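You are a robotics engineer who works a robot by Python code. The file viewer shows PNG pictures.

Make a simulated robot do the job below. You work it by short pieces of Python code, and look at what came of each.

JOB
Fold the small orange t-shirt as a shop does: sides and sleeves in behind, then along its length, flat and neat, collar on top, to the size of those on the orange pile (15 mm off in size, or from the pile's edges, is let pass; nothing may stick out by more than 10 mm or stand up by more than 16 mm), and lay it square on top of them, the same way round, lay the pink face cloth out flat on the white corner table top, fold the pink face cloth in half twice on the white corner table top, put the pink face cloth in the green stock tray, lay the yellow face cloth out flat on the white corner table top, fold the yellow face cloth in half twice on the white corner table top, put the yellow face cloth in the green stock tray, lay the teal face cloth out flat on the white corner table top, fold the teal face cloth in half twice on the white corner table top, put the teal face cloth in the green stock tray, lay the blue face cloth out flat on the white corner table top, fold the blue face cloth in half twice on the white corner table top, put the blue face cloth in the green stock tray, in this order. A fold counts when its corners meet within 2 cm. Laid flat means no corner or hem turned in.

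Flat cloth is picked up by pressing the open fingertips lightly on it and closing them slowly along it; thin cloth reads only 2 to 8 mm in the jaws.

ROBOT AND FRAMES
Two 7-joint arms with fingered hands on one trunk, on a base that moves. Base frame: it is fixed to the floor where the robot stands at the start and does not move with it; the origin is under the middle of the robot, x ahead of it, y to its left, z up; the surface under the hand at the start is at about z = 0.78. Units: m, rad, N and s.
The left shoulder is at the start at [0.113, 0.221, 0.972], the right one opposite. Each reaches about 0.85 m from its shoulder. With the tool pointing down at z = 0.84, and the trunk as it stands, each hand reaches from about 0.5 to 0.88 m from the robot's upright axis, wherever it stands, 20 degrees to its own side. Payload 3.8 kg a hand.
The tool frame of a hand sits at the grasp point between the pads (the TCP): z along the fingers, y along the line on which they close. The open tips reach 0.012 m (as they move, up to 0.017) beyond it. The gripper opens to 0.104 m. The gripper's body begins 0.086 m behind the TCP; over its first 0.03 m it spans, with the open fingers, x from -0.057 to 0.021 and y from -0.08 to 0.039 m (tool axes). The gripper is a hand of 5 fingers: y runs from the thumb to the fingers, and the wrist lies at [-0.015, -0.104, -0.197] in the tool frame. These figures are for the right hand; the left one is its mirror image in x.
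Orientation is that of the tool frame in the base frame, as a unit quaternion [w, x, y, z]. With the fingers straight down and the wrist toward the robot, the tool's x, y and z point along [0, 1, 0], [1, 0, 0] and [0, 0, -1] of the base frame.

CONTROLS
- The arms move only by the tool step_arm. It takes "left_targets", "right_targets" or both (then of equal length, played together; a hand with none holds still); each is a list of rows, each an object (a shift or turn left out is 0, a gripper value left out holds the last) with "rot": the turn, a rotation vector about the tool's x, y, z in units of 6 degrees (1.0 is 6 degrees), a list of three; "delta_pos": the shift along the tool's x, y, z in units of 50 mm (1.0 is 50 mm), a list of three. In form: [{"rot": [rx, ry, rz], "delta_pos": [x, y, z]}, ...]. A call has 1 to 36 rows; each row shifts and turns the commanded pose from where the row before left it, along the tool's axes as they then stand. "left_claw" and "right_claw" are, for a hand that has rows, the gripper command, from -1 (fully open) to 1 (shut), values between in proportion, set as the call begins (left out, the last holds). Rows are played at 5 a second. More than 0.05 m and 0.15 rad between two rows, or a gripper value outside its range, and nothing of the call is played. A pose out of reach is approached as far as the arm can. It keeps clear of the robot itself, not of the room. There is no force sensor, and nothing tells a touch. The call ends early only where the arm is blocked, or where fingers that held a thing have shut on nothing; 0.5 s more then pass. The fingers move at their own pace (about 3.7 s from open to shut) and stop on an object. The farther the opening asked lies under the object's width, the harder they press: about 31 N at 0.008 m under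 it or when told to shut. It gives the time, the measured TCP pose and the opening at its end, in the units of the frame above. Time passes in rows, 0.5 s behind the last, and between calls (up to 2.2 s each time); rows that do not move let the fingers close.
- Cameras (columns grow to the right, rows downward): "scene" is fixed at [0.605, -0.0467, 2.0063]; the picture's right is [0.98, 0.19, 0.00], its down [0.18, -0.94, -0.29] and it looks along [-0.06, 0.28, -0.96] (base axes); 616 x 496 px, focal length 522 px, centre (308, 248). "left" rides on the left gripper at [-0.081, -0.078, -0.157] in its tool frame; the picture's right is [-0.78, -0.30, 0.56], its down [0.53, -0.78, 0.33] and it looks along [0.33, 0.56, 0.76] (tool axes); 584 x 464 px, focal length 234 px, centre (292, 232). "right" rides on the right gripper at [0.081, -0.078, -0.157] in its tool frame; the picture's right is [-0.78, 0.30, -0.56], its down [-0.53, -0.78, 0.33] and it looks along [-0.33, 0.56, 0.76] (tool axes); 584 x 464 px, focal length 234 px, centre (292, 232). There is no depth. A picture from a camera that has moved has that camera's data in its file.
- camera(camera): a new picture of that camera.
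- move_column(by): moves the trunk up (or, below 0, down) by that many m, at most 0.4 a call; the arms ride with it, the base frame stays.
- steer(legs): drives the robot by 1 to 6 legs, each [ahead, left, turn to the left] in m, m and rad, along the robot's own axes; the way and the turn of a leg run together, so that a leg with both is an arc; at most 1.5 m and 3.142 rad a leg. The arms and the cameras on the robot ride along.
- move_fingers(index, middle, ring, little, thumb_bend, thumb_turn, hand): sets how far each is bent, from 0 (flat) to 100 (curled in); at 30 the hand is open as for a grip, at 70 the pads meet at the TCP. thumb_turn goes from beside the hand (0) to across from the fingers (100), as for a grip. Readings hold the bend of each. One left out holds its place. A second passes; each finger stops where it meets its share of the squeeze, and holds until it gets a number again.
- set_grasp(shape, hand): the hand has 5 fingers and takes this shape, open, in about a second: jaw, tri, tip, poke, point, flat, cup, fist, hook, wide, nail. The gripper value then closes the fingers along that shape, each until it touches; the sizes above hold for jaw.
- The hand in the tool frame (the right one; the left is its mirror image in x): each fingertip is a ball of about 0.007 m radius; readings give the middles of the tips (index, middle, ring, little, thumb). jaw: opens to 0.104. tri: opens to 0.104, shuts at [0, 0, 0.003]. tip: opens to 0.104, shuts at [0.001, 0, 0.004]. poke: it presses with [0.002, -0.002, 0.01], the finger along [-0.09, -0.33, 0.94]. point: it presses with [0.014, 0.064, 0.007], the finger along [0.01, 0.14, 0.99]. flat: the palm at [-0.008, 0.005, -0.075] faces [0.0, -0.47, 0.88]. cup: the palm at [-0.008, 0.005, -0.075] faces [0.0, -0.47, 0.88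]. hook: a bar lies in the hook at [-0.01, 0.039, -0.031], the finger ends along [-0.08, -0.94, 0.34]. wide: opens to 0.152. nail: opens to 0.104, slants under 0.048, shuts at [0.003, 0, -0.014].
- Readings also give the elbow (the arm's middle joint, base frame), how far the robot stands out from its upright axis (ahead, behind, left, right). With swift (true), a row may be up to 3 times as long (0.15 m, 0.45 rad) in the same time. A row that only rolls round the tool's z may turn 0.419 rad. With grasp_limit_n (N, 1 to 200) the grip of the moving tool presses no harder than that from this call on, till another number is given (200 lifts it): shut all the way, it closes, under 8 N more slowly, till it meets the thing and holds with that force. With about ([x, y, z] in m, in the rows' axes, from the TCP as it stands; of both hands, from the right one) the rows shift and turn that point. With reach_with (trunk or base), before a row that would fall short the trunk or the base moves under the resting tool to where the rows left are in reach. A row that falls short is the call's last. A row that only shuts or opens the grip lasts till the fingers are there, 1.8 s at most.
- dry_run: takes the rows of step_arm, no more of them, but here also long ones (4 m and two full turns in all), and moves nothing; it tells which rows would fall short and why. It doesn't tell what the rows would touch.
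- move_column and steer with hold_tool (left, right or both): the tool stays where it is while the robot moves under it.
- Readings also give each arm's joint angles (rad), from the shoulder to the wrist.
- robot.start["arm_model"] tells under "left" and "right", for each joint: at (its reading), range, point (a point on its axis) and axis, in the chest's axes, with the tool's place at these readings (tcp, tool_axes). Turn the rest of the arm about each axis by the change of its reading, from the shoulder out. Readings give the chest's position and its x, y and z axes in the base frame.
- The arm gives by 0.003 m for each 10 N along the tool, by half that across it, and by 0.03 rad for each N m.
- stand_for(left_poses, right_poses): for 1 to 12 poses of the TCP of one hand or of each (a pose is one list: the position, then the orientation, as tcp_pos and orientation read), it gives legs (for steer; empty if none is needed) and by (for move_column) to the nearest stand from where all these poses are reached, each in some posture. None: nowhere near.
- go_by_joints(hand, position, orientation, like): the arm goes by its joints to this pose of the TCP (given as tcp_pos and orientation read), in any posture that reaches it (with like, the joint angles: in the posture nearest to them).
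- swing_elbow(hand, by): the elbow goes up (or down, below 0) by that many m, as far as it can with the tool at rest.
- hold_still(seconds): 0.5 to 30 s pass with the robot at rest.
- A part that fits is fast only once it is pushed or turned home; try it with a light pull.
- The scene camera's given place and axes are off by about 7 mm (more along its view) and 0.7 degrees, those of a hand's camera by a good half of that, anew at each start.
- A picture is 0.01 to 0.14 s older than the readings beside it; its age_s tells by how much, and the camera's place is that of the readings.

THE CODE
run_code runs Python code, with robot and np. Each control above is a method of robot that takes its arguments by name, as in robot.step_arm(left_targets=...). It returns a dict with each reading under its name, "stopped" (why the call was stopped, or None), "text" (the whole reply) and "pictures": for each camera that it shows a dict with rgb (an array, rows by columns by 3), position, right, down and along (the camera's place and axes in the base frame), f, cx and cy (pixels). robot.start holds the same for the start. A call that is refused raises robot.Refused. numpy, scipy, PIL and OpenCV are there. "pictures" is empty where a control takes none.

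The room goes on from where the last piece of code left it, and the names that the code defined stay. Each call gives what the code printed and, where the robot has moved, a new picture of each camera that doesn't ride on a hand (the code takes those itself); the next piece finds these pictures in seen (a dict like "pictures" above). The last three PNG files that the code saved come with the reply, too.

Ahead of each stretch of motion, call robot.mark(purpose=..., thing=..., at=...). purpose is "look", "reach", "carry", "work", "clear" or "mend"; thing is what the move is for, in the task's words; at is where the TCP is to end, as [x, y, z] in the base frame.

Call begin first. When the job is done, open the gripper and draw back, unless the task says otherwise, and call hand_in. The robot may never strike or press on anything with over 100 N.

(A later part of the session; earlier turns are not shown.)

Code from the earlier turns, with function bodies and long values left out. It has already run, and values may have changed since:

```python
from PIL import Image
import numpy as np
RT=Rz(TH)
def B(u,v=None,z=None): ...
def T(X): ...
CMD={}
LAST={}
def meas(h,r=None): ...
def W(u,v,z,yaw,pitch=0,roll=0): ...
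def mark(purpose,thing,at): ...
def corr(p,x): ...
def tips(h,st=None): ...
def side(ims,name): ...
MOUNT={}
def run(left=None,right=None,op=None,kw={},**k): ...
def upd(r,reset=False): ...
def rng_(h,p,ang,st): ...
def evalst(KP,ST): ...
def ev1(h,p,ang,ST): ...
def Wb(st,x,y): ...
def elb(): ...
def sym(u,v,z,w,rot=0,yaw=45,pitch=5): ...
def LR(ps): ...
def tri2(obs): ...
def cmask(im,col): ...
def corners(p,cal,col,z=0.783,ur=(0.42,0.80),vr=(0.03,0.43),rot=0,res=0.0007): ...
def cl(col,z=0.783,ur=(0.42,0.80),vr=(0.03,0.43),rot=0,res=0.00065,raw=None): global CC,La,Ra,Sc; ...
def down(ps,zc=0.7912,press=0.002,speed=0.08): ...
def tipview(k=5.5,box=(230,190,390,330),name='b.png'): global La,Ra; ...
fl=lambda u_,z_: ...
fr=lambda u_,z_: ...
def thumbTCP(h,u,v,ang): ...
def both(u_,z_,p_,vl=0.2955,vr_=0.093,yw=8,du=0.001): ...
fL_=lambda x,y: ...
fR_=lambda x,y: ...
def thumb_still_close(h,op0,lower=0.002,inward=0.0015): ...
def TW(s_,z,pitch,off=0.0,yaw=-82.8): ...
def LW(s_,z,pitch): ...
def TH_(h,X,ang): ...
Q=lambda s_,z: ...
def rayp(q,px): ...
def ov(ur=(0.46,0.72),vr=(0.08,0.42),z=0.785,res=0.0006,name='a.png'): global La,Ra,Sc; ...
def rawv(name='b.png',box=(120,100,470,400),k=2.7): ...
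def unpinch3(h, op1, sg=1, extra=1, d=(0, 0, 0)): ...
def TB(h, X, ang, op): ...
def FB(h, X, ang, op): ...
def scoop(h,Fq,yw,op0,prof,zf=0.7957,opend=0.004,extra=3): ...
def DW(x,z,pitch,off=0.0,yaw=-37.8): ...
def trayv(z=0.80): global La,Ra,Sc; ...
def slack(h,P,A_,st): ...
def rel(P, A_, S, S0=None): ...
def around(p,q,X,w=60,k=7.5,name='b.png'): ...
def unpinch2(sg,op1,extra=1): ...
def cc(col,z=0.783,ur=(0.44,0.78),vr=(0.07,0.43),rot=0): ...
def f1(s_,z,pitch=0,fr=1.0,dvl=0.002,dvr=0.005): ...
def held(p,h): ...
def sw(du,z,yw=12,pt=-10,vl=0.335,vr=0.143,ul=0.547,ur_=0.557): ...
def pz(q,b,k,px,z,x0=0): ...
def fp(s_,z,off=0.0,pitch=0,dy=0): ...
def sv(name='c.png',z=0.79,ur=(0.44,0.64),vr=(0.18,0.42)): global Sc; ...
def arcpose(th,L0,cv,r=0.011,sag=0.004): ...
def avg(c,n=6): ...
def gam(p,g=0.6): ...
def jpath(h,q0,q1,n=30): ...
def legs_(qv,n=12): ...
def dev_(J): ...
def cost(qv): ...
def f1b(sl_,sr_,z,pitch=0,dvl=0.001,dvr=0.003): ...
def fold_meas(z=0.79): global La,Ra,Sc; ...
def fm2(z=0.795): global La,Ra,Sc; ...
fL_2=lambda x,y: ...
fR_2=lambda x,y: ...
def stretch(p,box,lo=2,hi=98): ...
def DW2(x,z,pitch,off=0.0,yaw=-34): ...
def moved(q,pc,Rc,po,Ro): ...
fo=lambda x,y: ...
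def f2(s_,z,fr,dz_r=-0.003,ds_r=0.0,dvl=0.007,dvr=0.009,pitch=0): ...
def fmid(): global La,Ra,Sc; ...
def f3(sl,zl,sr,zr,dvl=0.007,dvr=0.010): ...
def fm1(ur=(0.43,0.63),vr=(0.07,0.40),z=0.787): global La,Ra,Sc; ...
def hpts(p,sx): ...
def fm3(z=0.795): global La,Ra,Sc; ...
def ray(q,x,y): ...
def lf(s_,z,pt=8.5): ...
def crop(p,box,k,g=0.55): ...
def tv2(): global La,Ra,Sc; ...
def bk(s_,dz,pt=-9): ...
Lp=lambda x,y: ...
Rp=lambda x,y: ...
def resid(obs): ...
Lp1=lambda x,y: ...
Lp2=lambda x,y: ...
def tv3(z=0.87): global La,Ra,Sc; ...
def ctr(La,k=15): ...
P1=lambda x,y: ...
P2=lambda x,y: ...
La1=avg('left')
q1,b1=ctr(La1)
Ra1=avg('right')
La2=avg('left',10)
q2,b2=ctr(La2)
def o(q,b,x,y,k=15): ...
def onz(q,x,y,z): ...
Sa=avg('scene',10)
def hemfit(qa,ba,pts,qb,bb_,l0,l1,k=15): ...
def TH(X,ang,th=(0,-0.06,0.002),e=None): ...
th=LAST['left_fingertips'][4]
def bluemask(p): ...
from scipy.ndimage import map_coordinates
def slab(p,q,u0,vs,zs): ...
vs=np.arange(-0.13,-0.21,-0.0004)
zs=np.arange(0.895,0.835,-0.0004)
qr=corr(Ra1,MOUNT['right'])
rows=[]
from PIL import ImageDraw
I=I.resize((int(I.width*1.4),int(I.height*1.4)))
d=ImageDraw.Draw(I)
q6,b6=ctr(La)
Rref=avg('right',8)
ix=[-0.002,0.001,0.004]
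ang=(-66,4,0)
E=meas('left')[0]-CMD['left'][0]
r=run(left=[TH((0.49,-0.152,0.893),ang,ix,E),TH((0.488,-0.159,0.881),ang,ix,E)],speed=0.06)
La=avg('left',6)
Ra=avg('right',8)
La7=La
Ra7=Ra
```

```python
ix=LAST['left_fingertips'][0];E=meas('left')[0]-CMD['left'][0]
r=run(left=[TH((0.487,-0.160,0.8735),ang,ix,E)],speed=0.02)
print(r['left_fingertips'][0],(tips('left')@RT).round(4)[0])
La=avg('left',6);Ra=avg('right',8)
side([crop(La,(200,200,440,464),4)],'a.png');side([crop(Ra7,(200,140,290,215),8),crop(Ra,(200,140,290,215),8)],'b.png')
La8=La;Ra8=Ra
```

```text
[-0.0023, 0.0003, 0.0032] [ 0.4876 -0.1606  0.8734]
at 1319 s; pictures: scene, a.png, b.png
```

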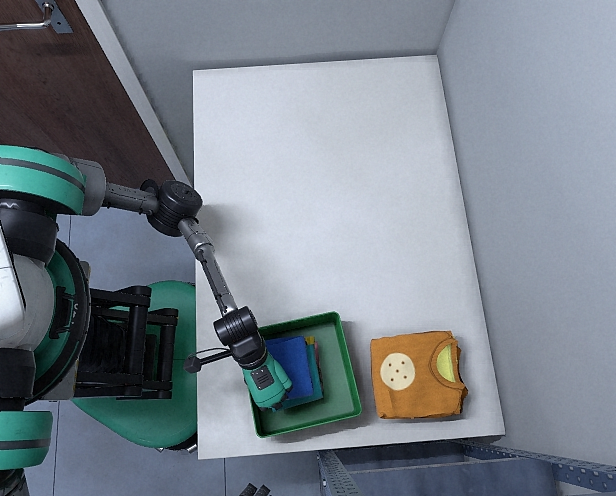

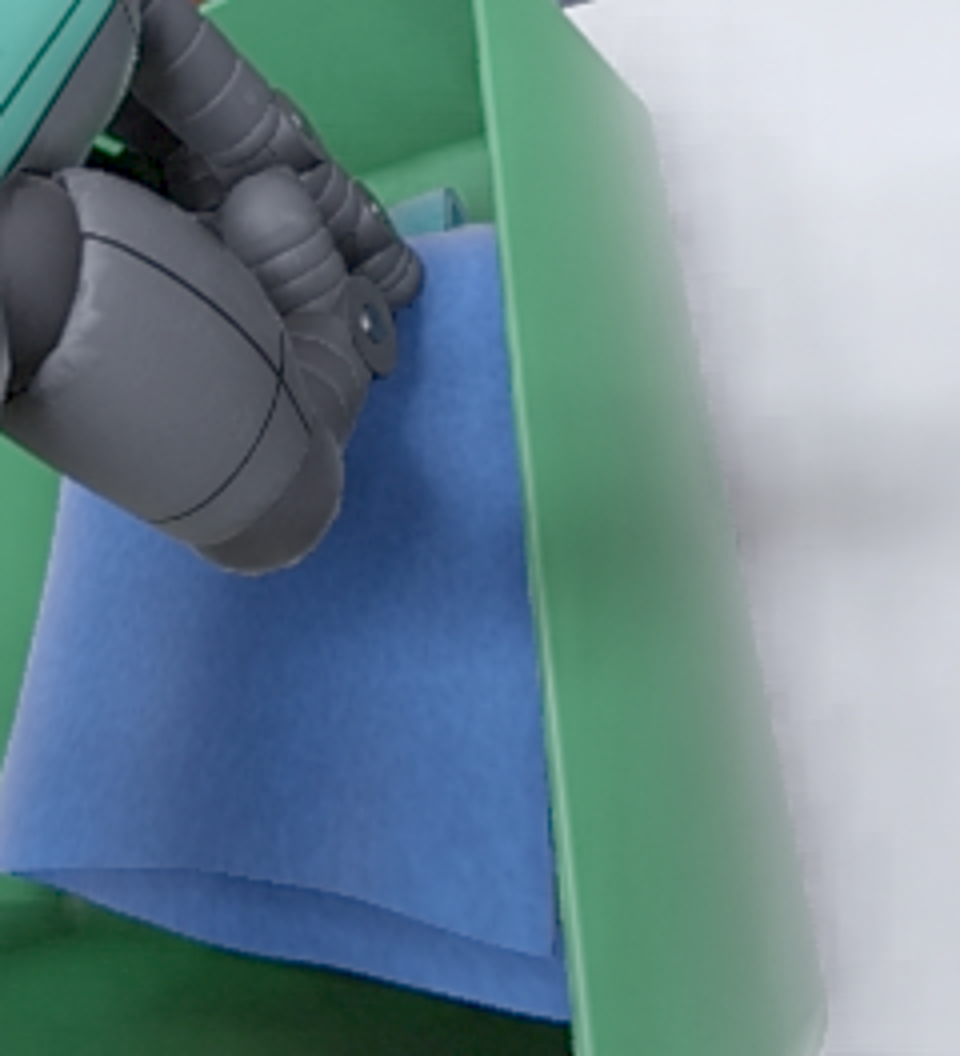

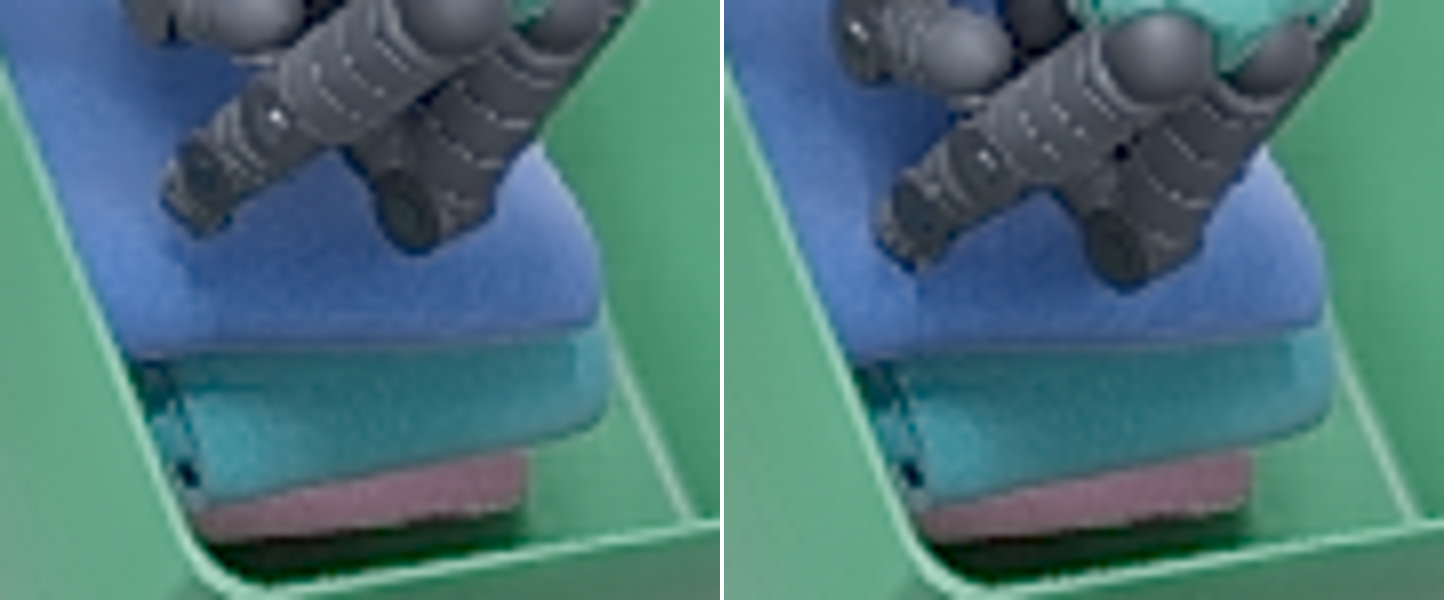

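```python
r=run(left=[TH((0.4875,-0.167,0.871),ang,ix,E)],speed=0.012)
print(r['left_fingertips'][0],(tips('left')@RT).round(4)[0])
La=avg('left',6);Ra=avg('right',8)
def ortho(p,z,u0=0.44,u1=0.60,v0=-0.03,v1=-0.19,s=0.00025,h='left',g=0.6):
    q=corr(p,MOUNT[h]);UU,VV=np.meshgrid(np.arange(u0,u1,s),np.arange(v0,v1,-s));X=np.stack([UU,VV,np.full_like(UU,z)],-1)@RT.T
    d=X-np.array(q['position']);zc=d@np.array(q['along']);x=q['cx']+q['f']*(d@np.array(q['right']))/zc;y=q['cy']+q['f']*(d@np.array(q['down']))/zc
    a=np.stack([map_coordinates(np.asarray(p['rgb'])[...,c].astype(float),[y,x],order=3) for c in range(3)],-1)
    I=Image.fromarray(np.clip(255*(np.clip(a,0,255)/255)**g,0,255).astype(np.uint8));d=ImageDraw.Draw(I)
    for v in np.arange(np.floor(v0*100)/100,v1,-0.01):
        yy=(v0-v)/s;d.line([(0,yy),(I.width,yy)],fill=(255,255,255) if round(v*100)%5==0 else (150,150,150),width=1);d.text((1,yy),'%.2f'%v,fill='yellow')
    for u in np.arange(np.ceil(u0*100)/100,u1,0.01):
        xx=(u-u0)/s;d.line([(xx,0),(xx,8)],fill='white');d.text((xx,8),'%d'%round(u*100),fill='yellow')
    return I
side([ortho(La7,0.866),ortho(La,0.866)],'a.png');side([crop(Ra8,(200,140,290,215),8),crop(Ra,(200,140,290,215),8)],'b.png')
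La9=La;Ra9=Ra
```

```text
[-0.0023, 0.0003, 0.0032] [ 0.4876 -0.1669  0.8711]
at 1321 s; pictures: scene, a.png, b.png
```

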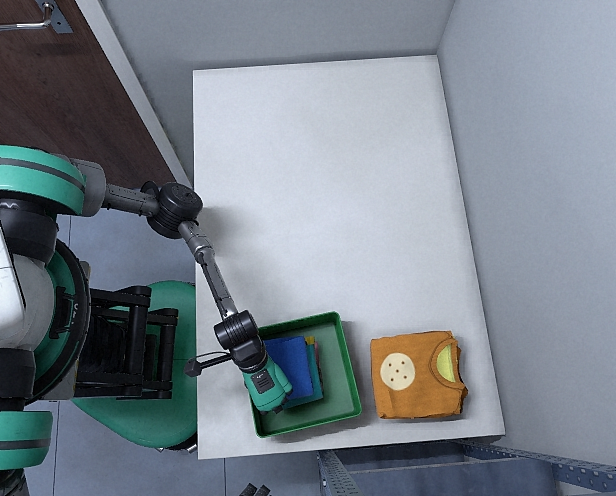

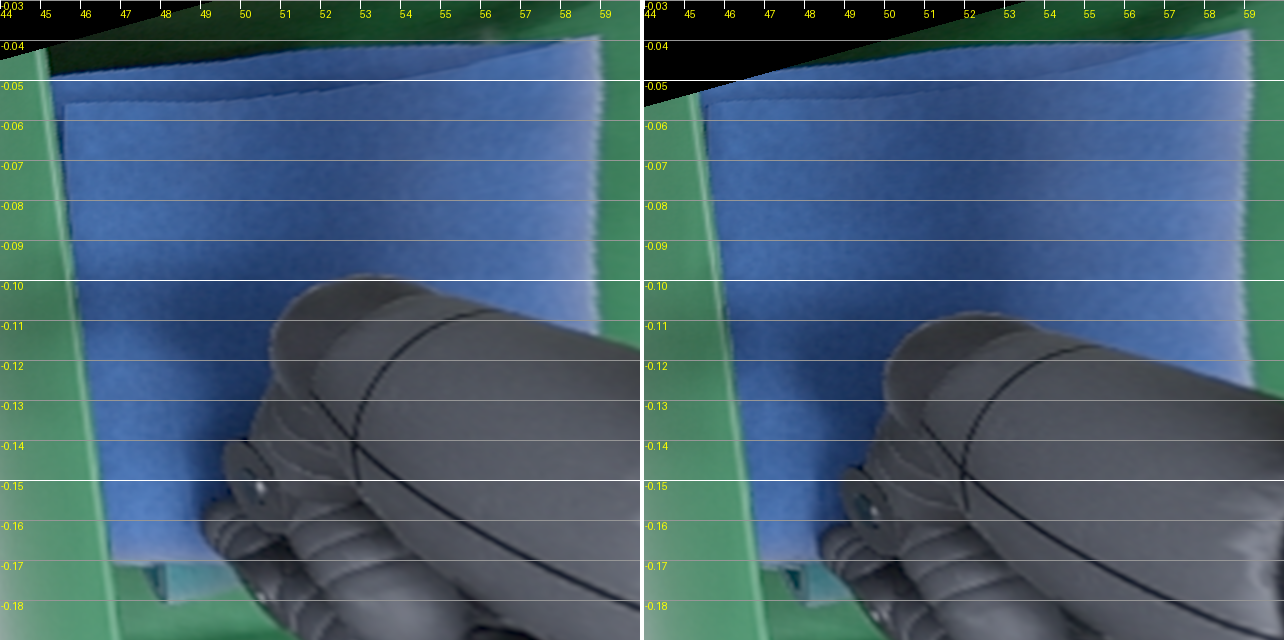

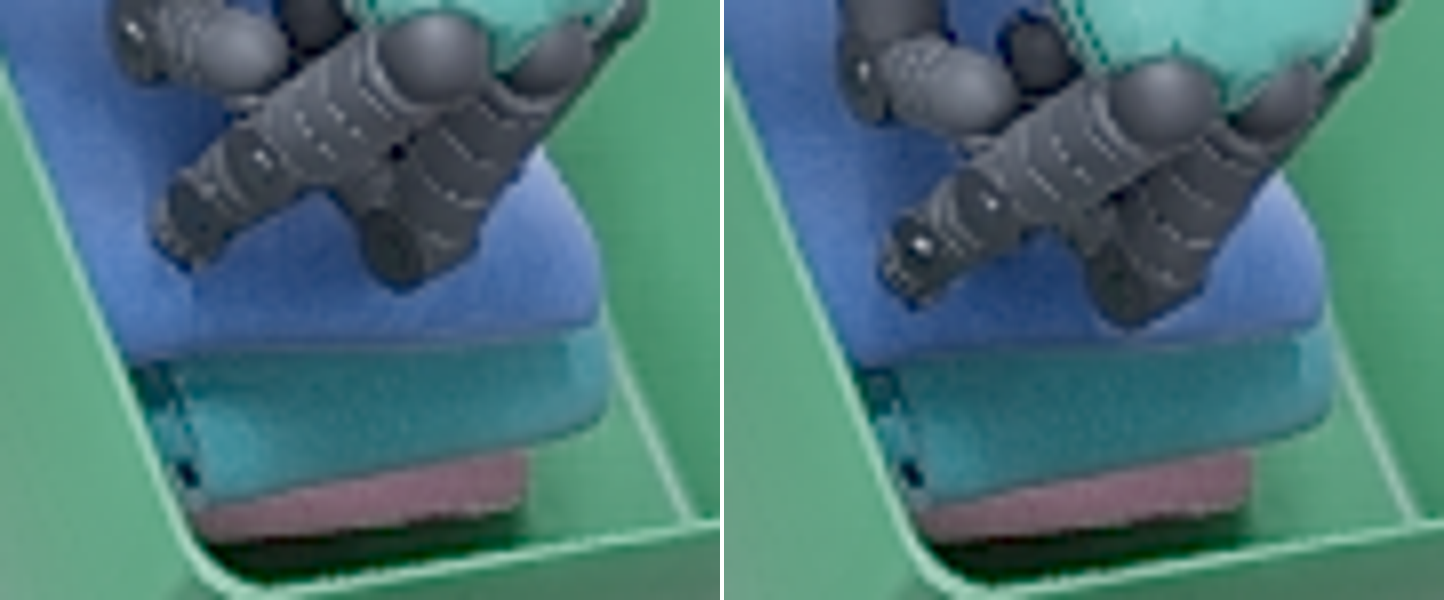

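```python
r=run(left=[TH((0.4875,-0.163,0.877),ang,ix,E),TH((0.4875,-0.157,0.875),ang,ix,E),TH((0.4875,-0.157,0.8665),ang,ix,E)],speed=0.025)
print((tips('left')@RT).round(4)[0])
La10=avg('left',4);Ra10=avg('right',6)
r=run(left=[TH((0.4875,-0.163,0.8655),ang,ix,E)],speed=0.012)
print(r['left_fingertips'][0],(tips('left')@RT).round(4)[0])
La=avg('left',6);Ra=avg('right',8)
side([ortho(La10,0.866),ortho(La,0.866)],'a.png');side([crop(Ra10,(200,140,290,215),8),crop(Ra,(200,140,290,215),8)],'b.png')
La11=La;Ra11=Ra
```

```text
[ 0.4876 -0.157   0.8664]
[-0.0021, -0.0006, 0.0027] [ 0.4873 -0.1617  0.8657]
at 1323 s; pictures: scene, a.png, b.png
```

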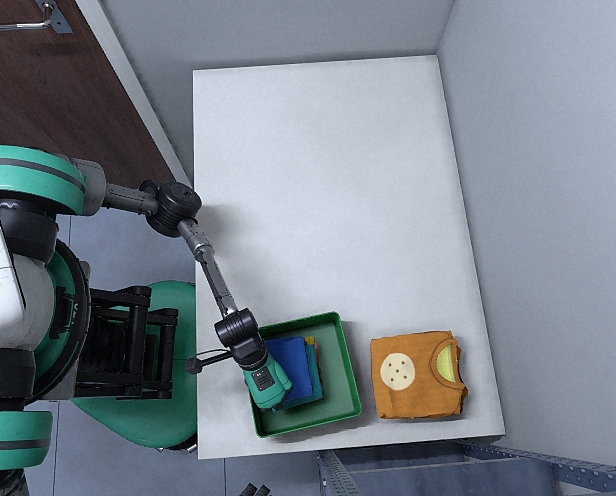

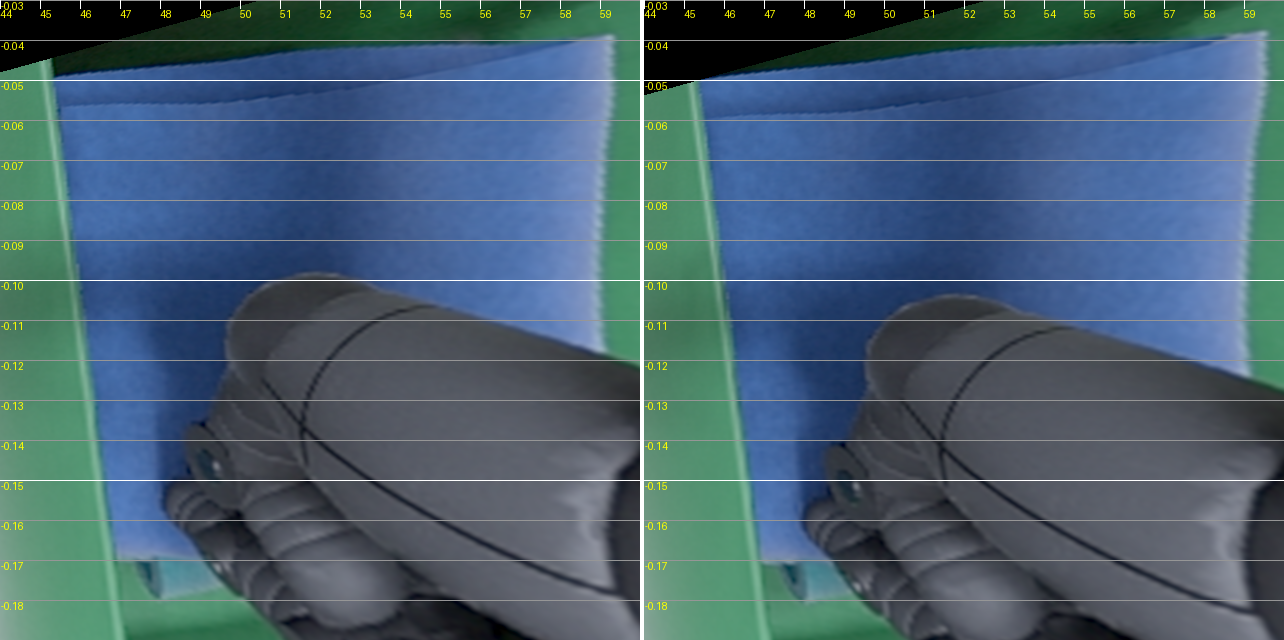

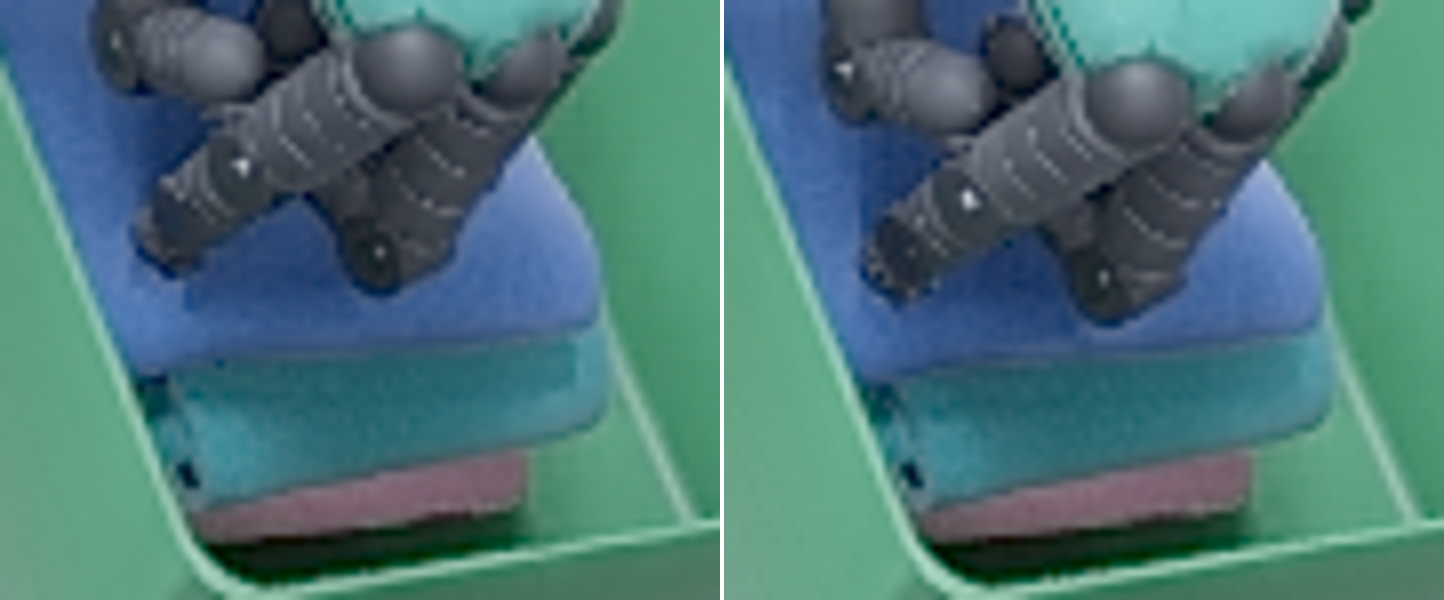

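```python
ang=(-78,14,0);thj=(0,-0.06,0.002)
mark('mend','blue face cloth',TH((0.492,-0.0355,0.855),ang,thj,E))
r=run(left=[TH((0.4875,-0.160,0.885),(-66,4,0),ix,E),W(0.505,-0.11,0.922,-72,8)],speed=0.08)
r=robot.set_grasp(shape='jaw',hand='left');upd(r)
print(r['left_bend'],r['left_fingertips'],r['left_opening'])
r=run(left=[TH((0.493,-0.0355,0.893),ang,thj,E)],speed=0.06,op={'left':0.104})
print(r['left_bend'],r['left_fingertips'],r['left_opening'],(tips('left')@RT).round(4),r['left_joint angles'],T(np.array(r['left_elbow'])))
La=avg('left',6);Ra=avg('right',8);La12=La;Ra12=Ra
q12,b12=ctr(La);side([crop(La,(b12[0]-70,b12[1]-40,b12[2]+30,b12[3]+30),7)],'a.png');side([crop(Rref,(180,100,300,220),6),crop(Ra,(180,100,300,220),6)],'b.png')
```

```text
[33.0, 36.0, 35.0, 41.0, 33.0, 97.0] [[-0.0058, 0.055, 0.0041], [0.0109, 0.0503, 0.004], [0.028, 0.0521, 0.0013], [0.0427, 0.0476, -0.0151], [0.0003, -0.0572, 0.0028]] 0.095
[31.0, 30.0, 30.0, 31.0, 33.0, 97.0] [[-0.0062, 0.0571, 0.0028], [0.0107, 0.0593, 0.0036], [0.0286, 0.0602, 0.0002], [0.0432, 0.0574, -0.019], [-0.0008, -0.059, 0.0025]] 0.1027 [[ 0.5111 -0.1478  0.9204]
 [ 0.5281 -0.1466  0.9202]
 [ 0.5456 -0.143   0.9237]
 [ 0.5584 -0.1328  0.9417]
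 [ 0.4931 -0.0363  0.8929]] [0.768, 0.405, -0.763, 1.847, 1.098, -1.159, -0.372] [0.30307558 0.30292377 0.9602    ]
at 1327 s; pictures: scene, a.png, b.png
```

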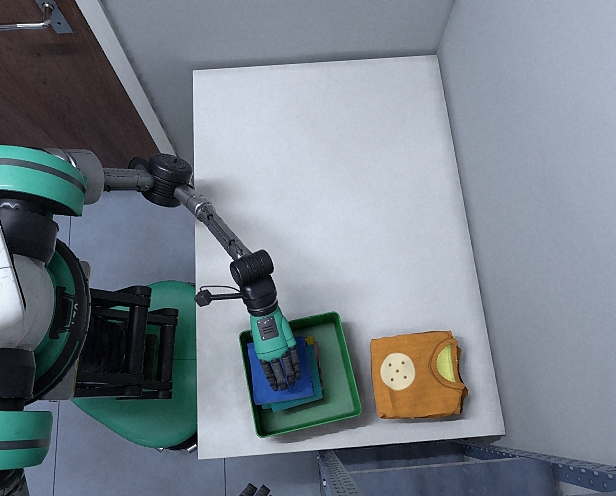

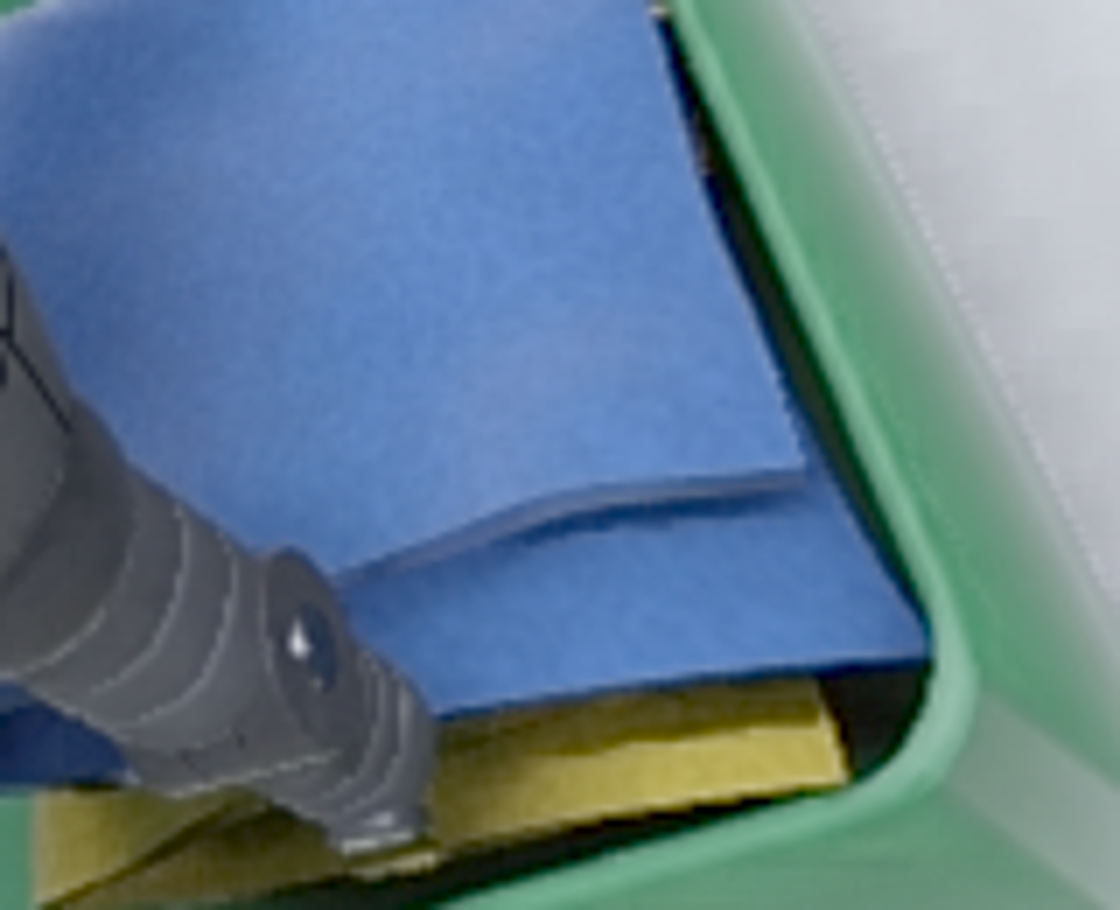

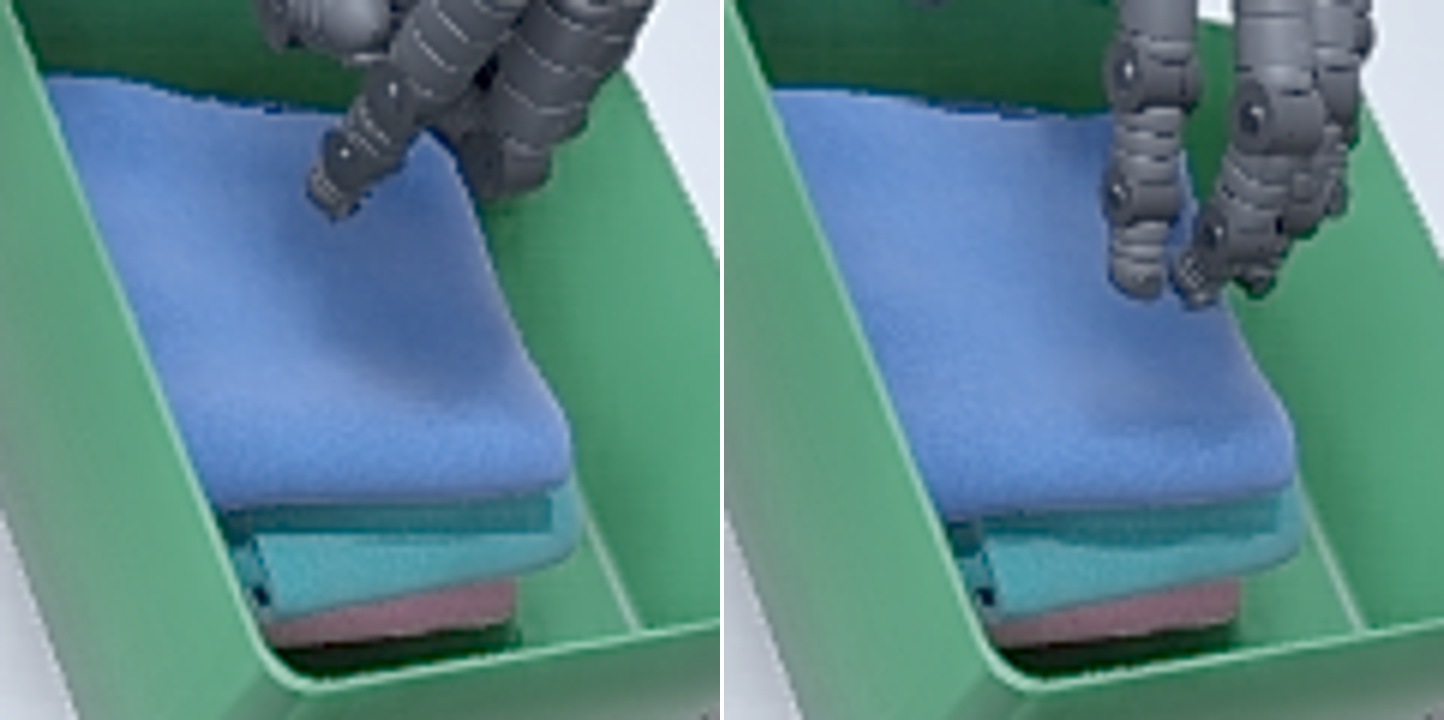

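```python
bb12=(b12[0]-70,b12[1]-40)
print('L4',onz(q12,*o(q12,bb12,803,468,7)[1:],0.868).round(4),'L3',onz(q12,*o(q12,bb12,940,650,7)[1:],0.849).round(4),'hem',onz(q12,*o(q12,bb12,440,715,7)[1:],0.859).round(4),T(np.array(q12['position'])).round(3))
thj=LAST['left_fingertips'][4];E=meas('left')[0]-CMD['left'][0]
r=run(left=[TH((0.493,-0.0352,0.854),ang,thj,E)],speed=0.04)
r=run(left=[TH((0.492,-0.043,0.855),ang,thj,E),TH((0.490,-0.049,0.861),ang,thj,E),TH((0.489,-0.054,0.867),ang,thj,E)],speed=0.018)
print((tips('left')@RT).round(4))
La=avg('left',6);Ra=avg('right',8);La13=La;Ra13=Ra
q13,b13=ctr(La);side([crop(La,(b13[0]-90,b13[1]-50,b13[2]+30,b13[3]+30),6.5)],'a.png');side([crop(Ra12,(180,100,300,220),6),crop(Ra,(180,100,300,220),6)],'b.png')
```

```text
L4 [ 0.4531 -0.0594  0.868 ] L3 [ 0.4493 -0.0451  0.849 ] hem [ 0.5032 -0.0447  0.859 ] [0.405 0.007 1.041]
[[ 0.5063 -0.1654  0.894 ]
 [ 0.5233 -0.1643  0.8938]
 [ 0.5408 -0.1607  0.8973]
 [ 0.5536 -0.1505  0.9153]
 [ 0.4887 -0.0527  0.8671]]
at 1331 s; pictures: scene, a.png, b.png
```

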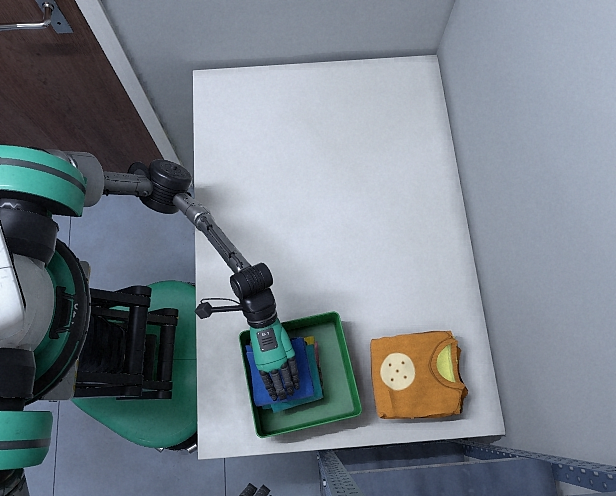

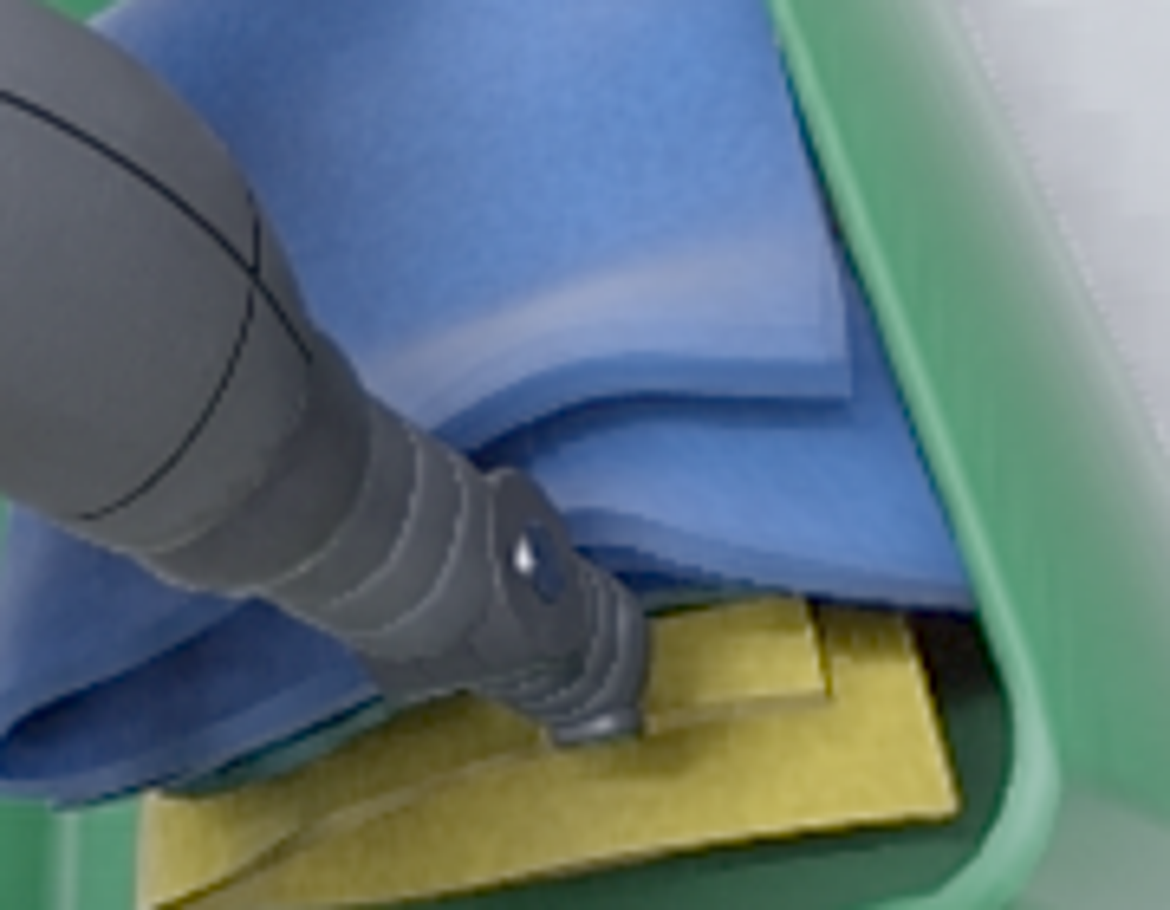

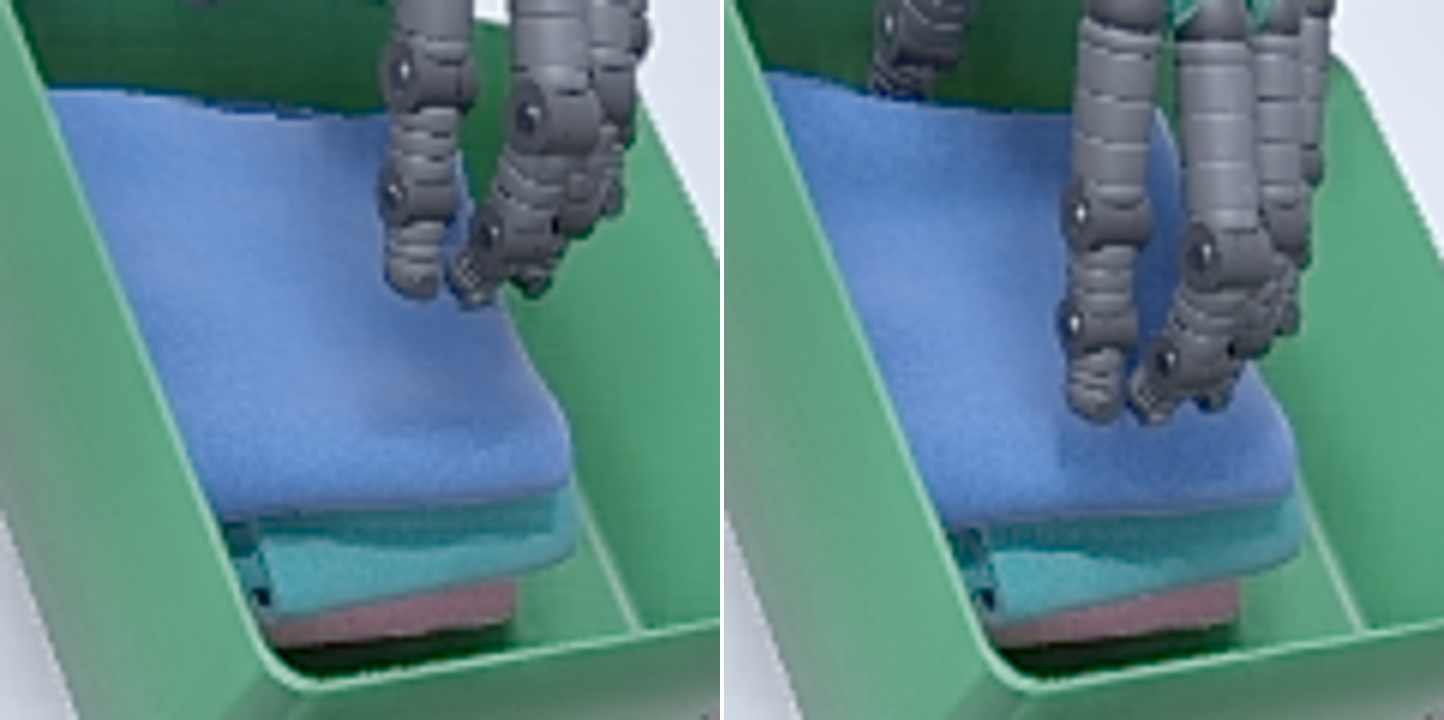

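```python
def edges(p):
    a=np.asarray(p['rgb']).astype(float);out=[]
    for x in (220,228,240,255,268):
        ys=np.arange(172,215,0.05);s=np.stack([map_coordinates(a[:,x-1:x+2,c].mean(1),[ys],order=3) for c in range(3)],1)
        f=(s[:,2]-s[:,1])/(s.sum(1)+1);i=np.argmax(f<0.075);g=(s[:,0]-s[:,1])/(s.sum(1)+1)
        j=i+20+np.argmax(g[i+20:]>-0.13)
        out.append((round(ys[i],2),round(ys[j],2)))
    return out
for nm in ('Ra1','Rref','Ra11','Ra12','Ra13'): print(nm,edges(globals()[nm]))
side([ortho(La12,0.852,0.44,0.60,-0.02,-0.10,0.00016)],'a.png');side([ortho(La13,0.852,0.44,0.60,-0.02,-0.10,0.00016)],'b.png')
side([crop(Ra12,(205,165,285,215),9),crop(Ra13,(205,165,285,215),9)],'c.png')
```

```text
Ra1 [(np.float64(190.5), np.float64(191.5)), (np.float64(188.4), np.float64(202.3)), (np.float64(188.45), np.float64(199.65)), (np.float64(188.35), np.float64(196.85)), (np.float64(183.05), np.float64(184.05))]
Rref [(np.float64(191.15), np.float64(192.15)), (np.float64(188.65), np.float64(202.5)), (np.float64(188.6), np.float64(199.85)), (np.float64(185.15), np.float64(196.9)), (np.float64(183.5), np.float64(184.5))]
Ra11 [(np.float64(191.9), np.float64(192.9)), (np.float64(192.65), np.float64(202.45)), (np.float64(191.1), np.float64(199.75)), (np.float64(187.35), np.float64(196.85)), (np.float64(184.25), np.float64(185.25))]
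Ra12 [(np.float64(192.3), np.float64(193.3)), (np.float64(190.25), np.float64(202.65)), (np.float64(190.3), np.float64(200.0)), (np.float64(190.2), np.float64(197.0)), (np.float64(184.2), np.float64(185.2))]
Ra13 [(np.float64(190.7), np.float64(191.7)), (np.float64(191.35), np.float64(203.15)), (np.float64(192.2), np.float64(200.25)), (np.float64(189.7), np.float64(197.25)), (np.float64(185.9), np.float64(186.9))]
at 1331 s; pictures: a.png, b.png, c.png
```

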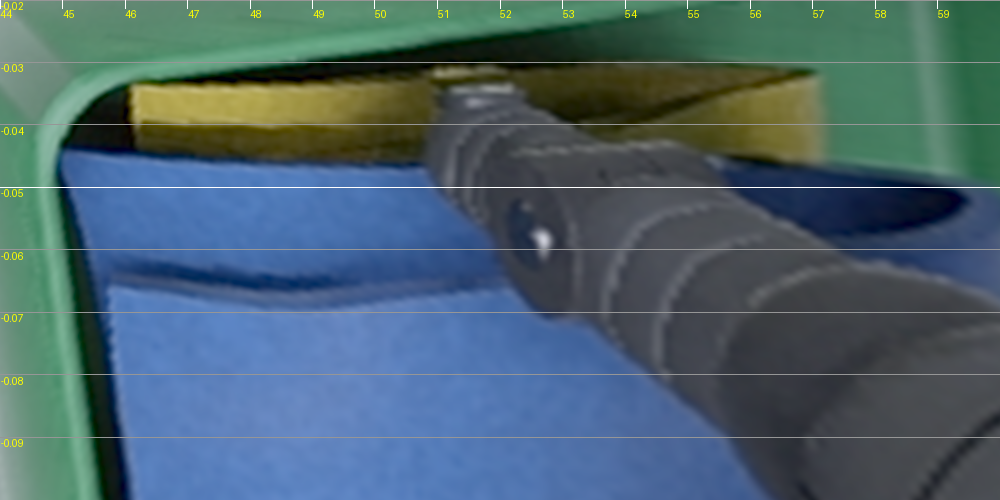

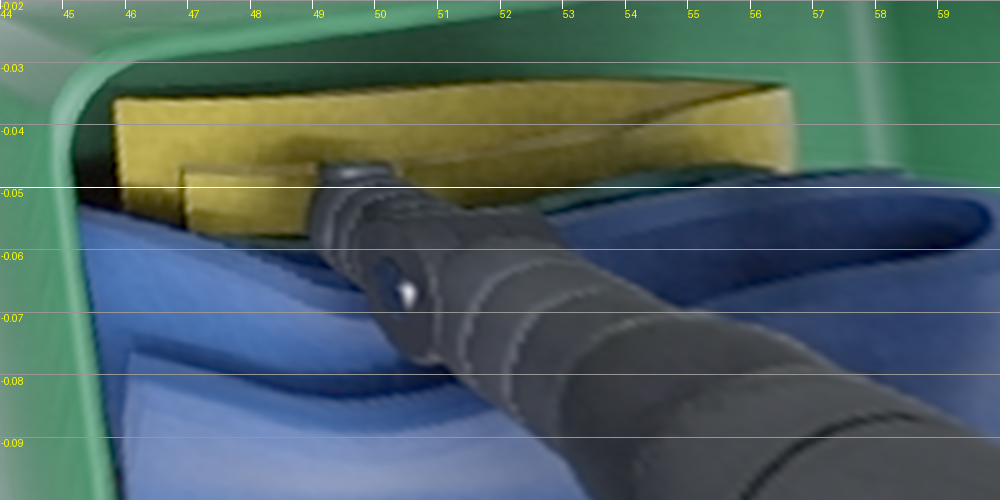

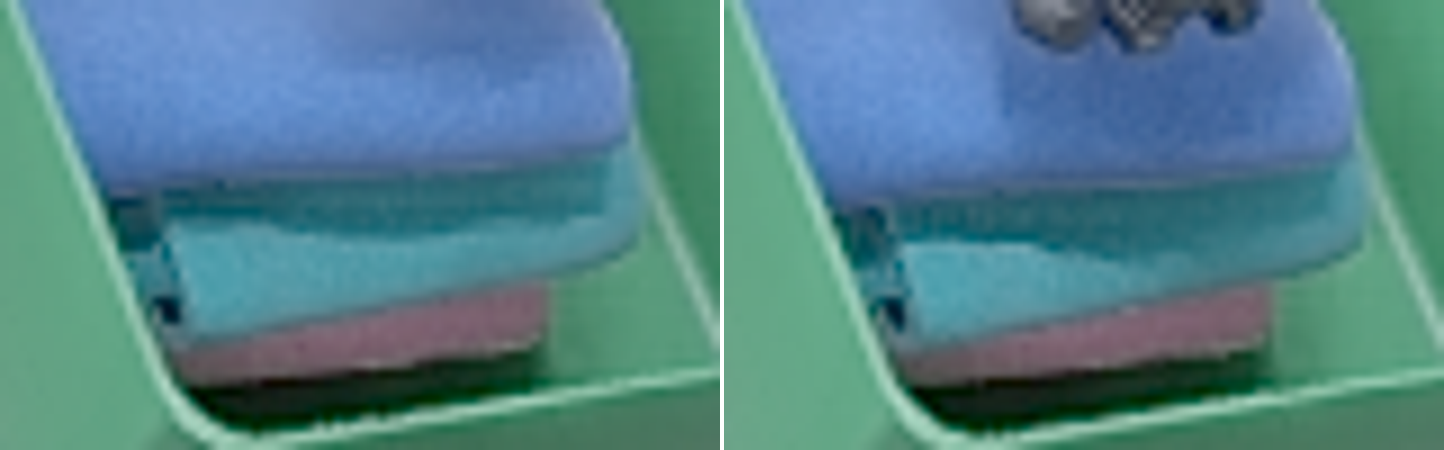

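```python
r=run(left=[TH((0.489,-0.0575,0.8675),ang,thj,E)],speed=0.012)
print((tips('left')@RT).round(4)[4])
La=avg('left',6);Ra=avg('right',8);La14=La;Ra14=Ra
def edge2(p,xs=(219,224,232,245,258,268)):
    a=np.asarray(p['rgb']).astype(float);out=[]
    for x in xs:
        ys=np.arange(176,196,0.05);s=np.stack([map_coordinates(a[:,x-1:x+2,c].mean(1),[ys],order=3) for c in range(3)],1)
        f=s[:,0]/(s[:,1]+1)+0*s[:,2];l=s[:,2]
        i=np.argmin(np.gradient(l)[20:-20])+20;out.append(round(float(ys[i]),2))
    return out
for nm in ('Ra1','Rref','Ra12','Ra13','Ra14'): print(nm,edge2(globals()[nm]))
side([ortho(La14,0.852,0.44,0.60,-0.02,-0.10,0.00016)],'a.png')
side([crop(Ra13,(205,165,285,215),9),crop(Ra14,(205,165,285,215),9)],'c.png')
```

```text
[ 0.4889 -0.0558  0.8677]
Ra1 [183.65, 183.3, 183.1, 180.55, 182.45, 179.5]
Rref [184.45, 183.55, 183.5, 181.4, 180.45, 193.45]
Ra12 [186.45, 185.4, 182.45, 182.4, 183.5, 180.45]
Ra13 [187.3, 185.35, 184.15, 185.5, 182.5, 181.4]
Ra14 [188.4, 185.35, 184.2, 183.4, 182.5, 181.4]
at 1331 s; pictures: scene, a.png, c.png
```

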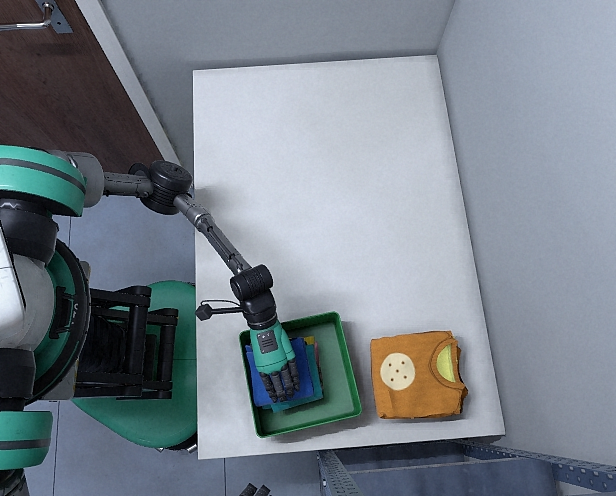

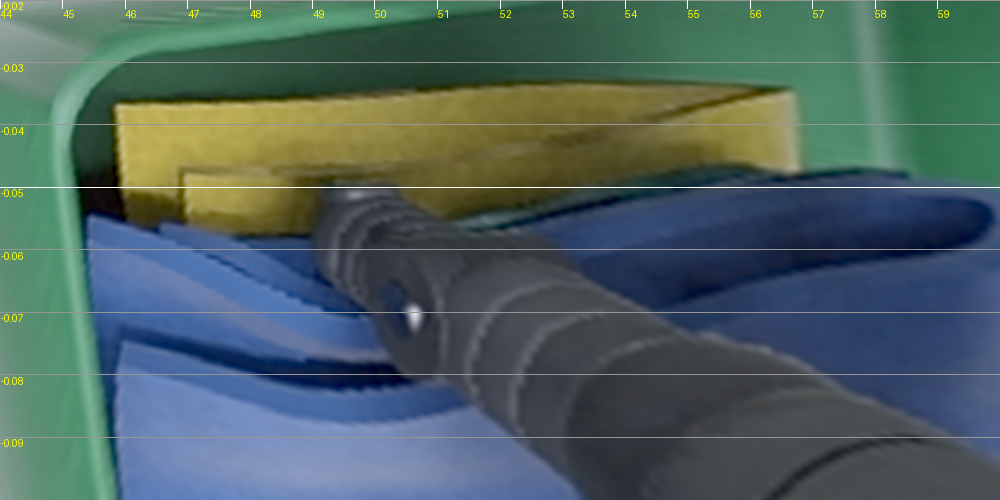

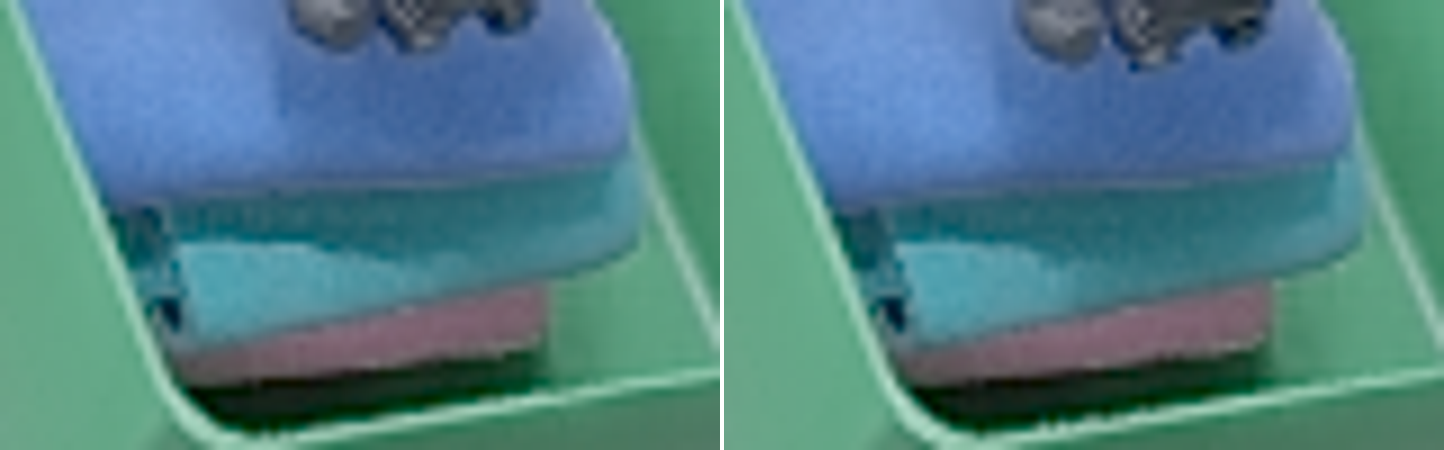

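```python
mark('clear','blue face cloth',TH((0.493,-0.0355,0.893),ang,thj,E))
r=run(left=[TH((0.490,-0.048,0.865),ang,thj,E),TH((0.492,-0.037,0.867),ang,thj,E)],speed=0.025)
La15=avg('left',6)
r=run(left=[TH((0.493,-0.0355,0.893),ang,thj,E)],speed=0.06)
La=avg('left',6);Ra=avg('right',8);La16=La;Ra16=Ra
side([ortho(La15,0.852,0.44,0.60,-0.02,-0.10,0.00016)],'a.png');side([ortho(La16,0.852,0.44,0.60,-0.02,-0.10,0.00016)],'b.png')
side([crop(Ra12,(205,165,285,215),9),crop(Ra16,(205,165,285,215),9)],'c.png')
```

```text
at 1334 s; pictures: scene, a.png, b.png, c.png
```

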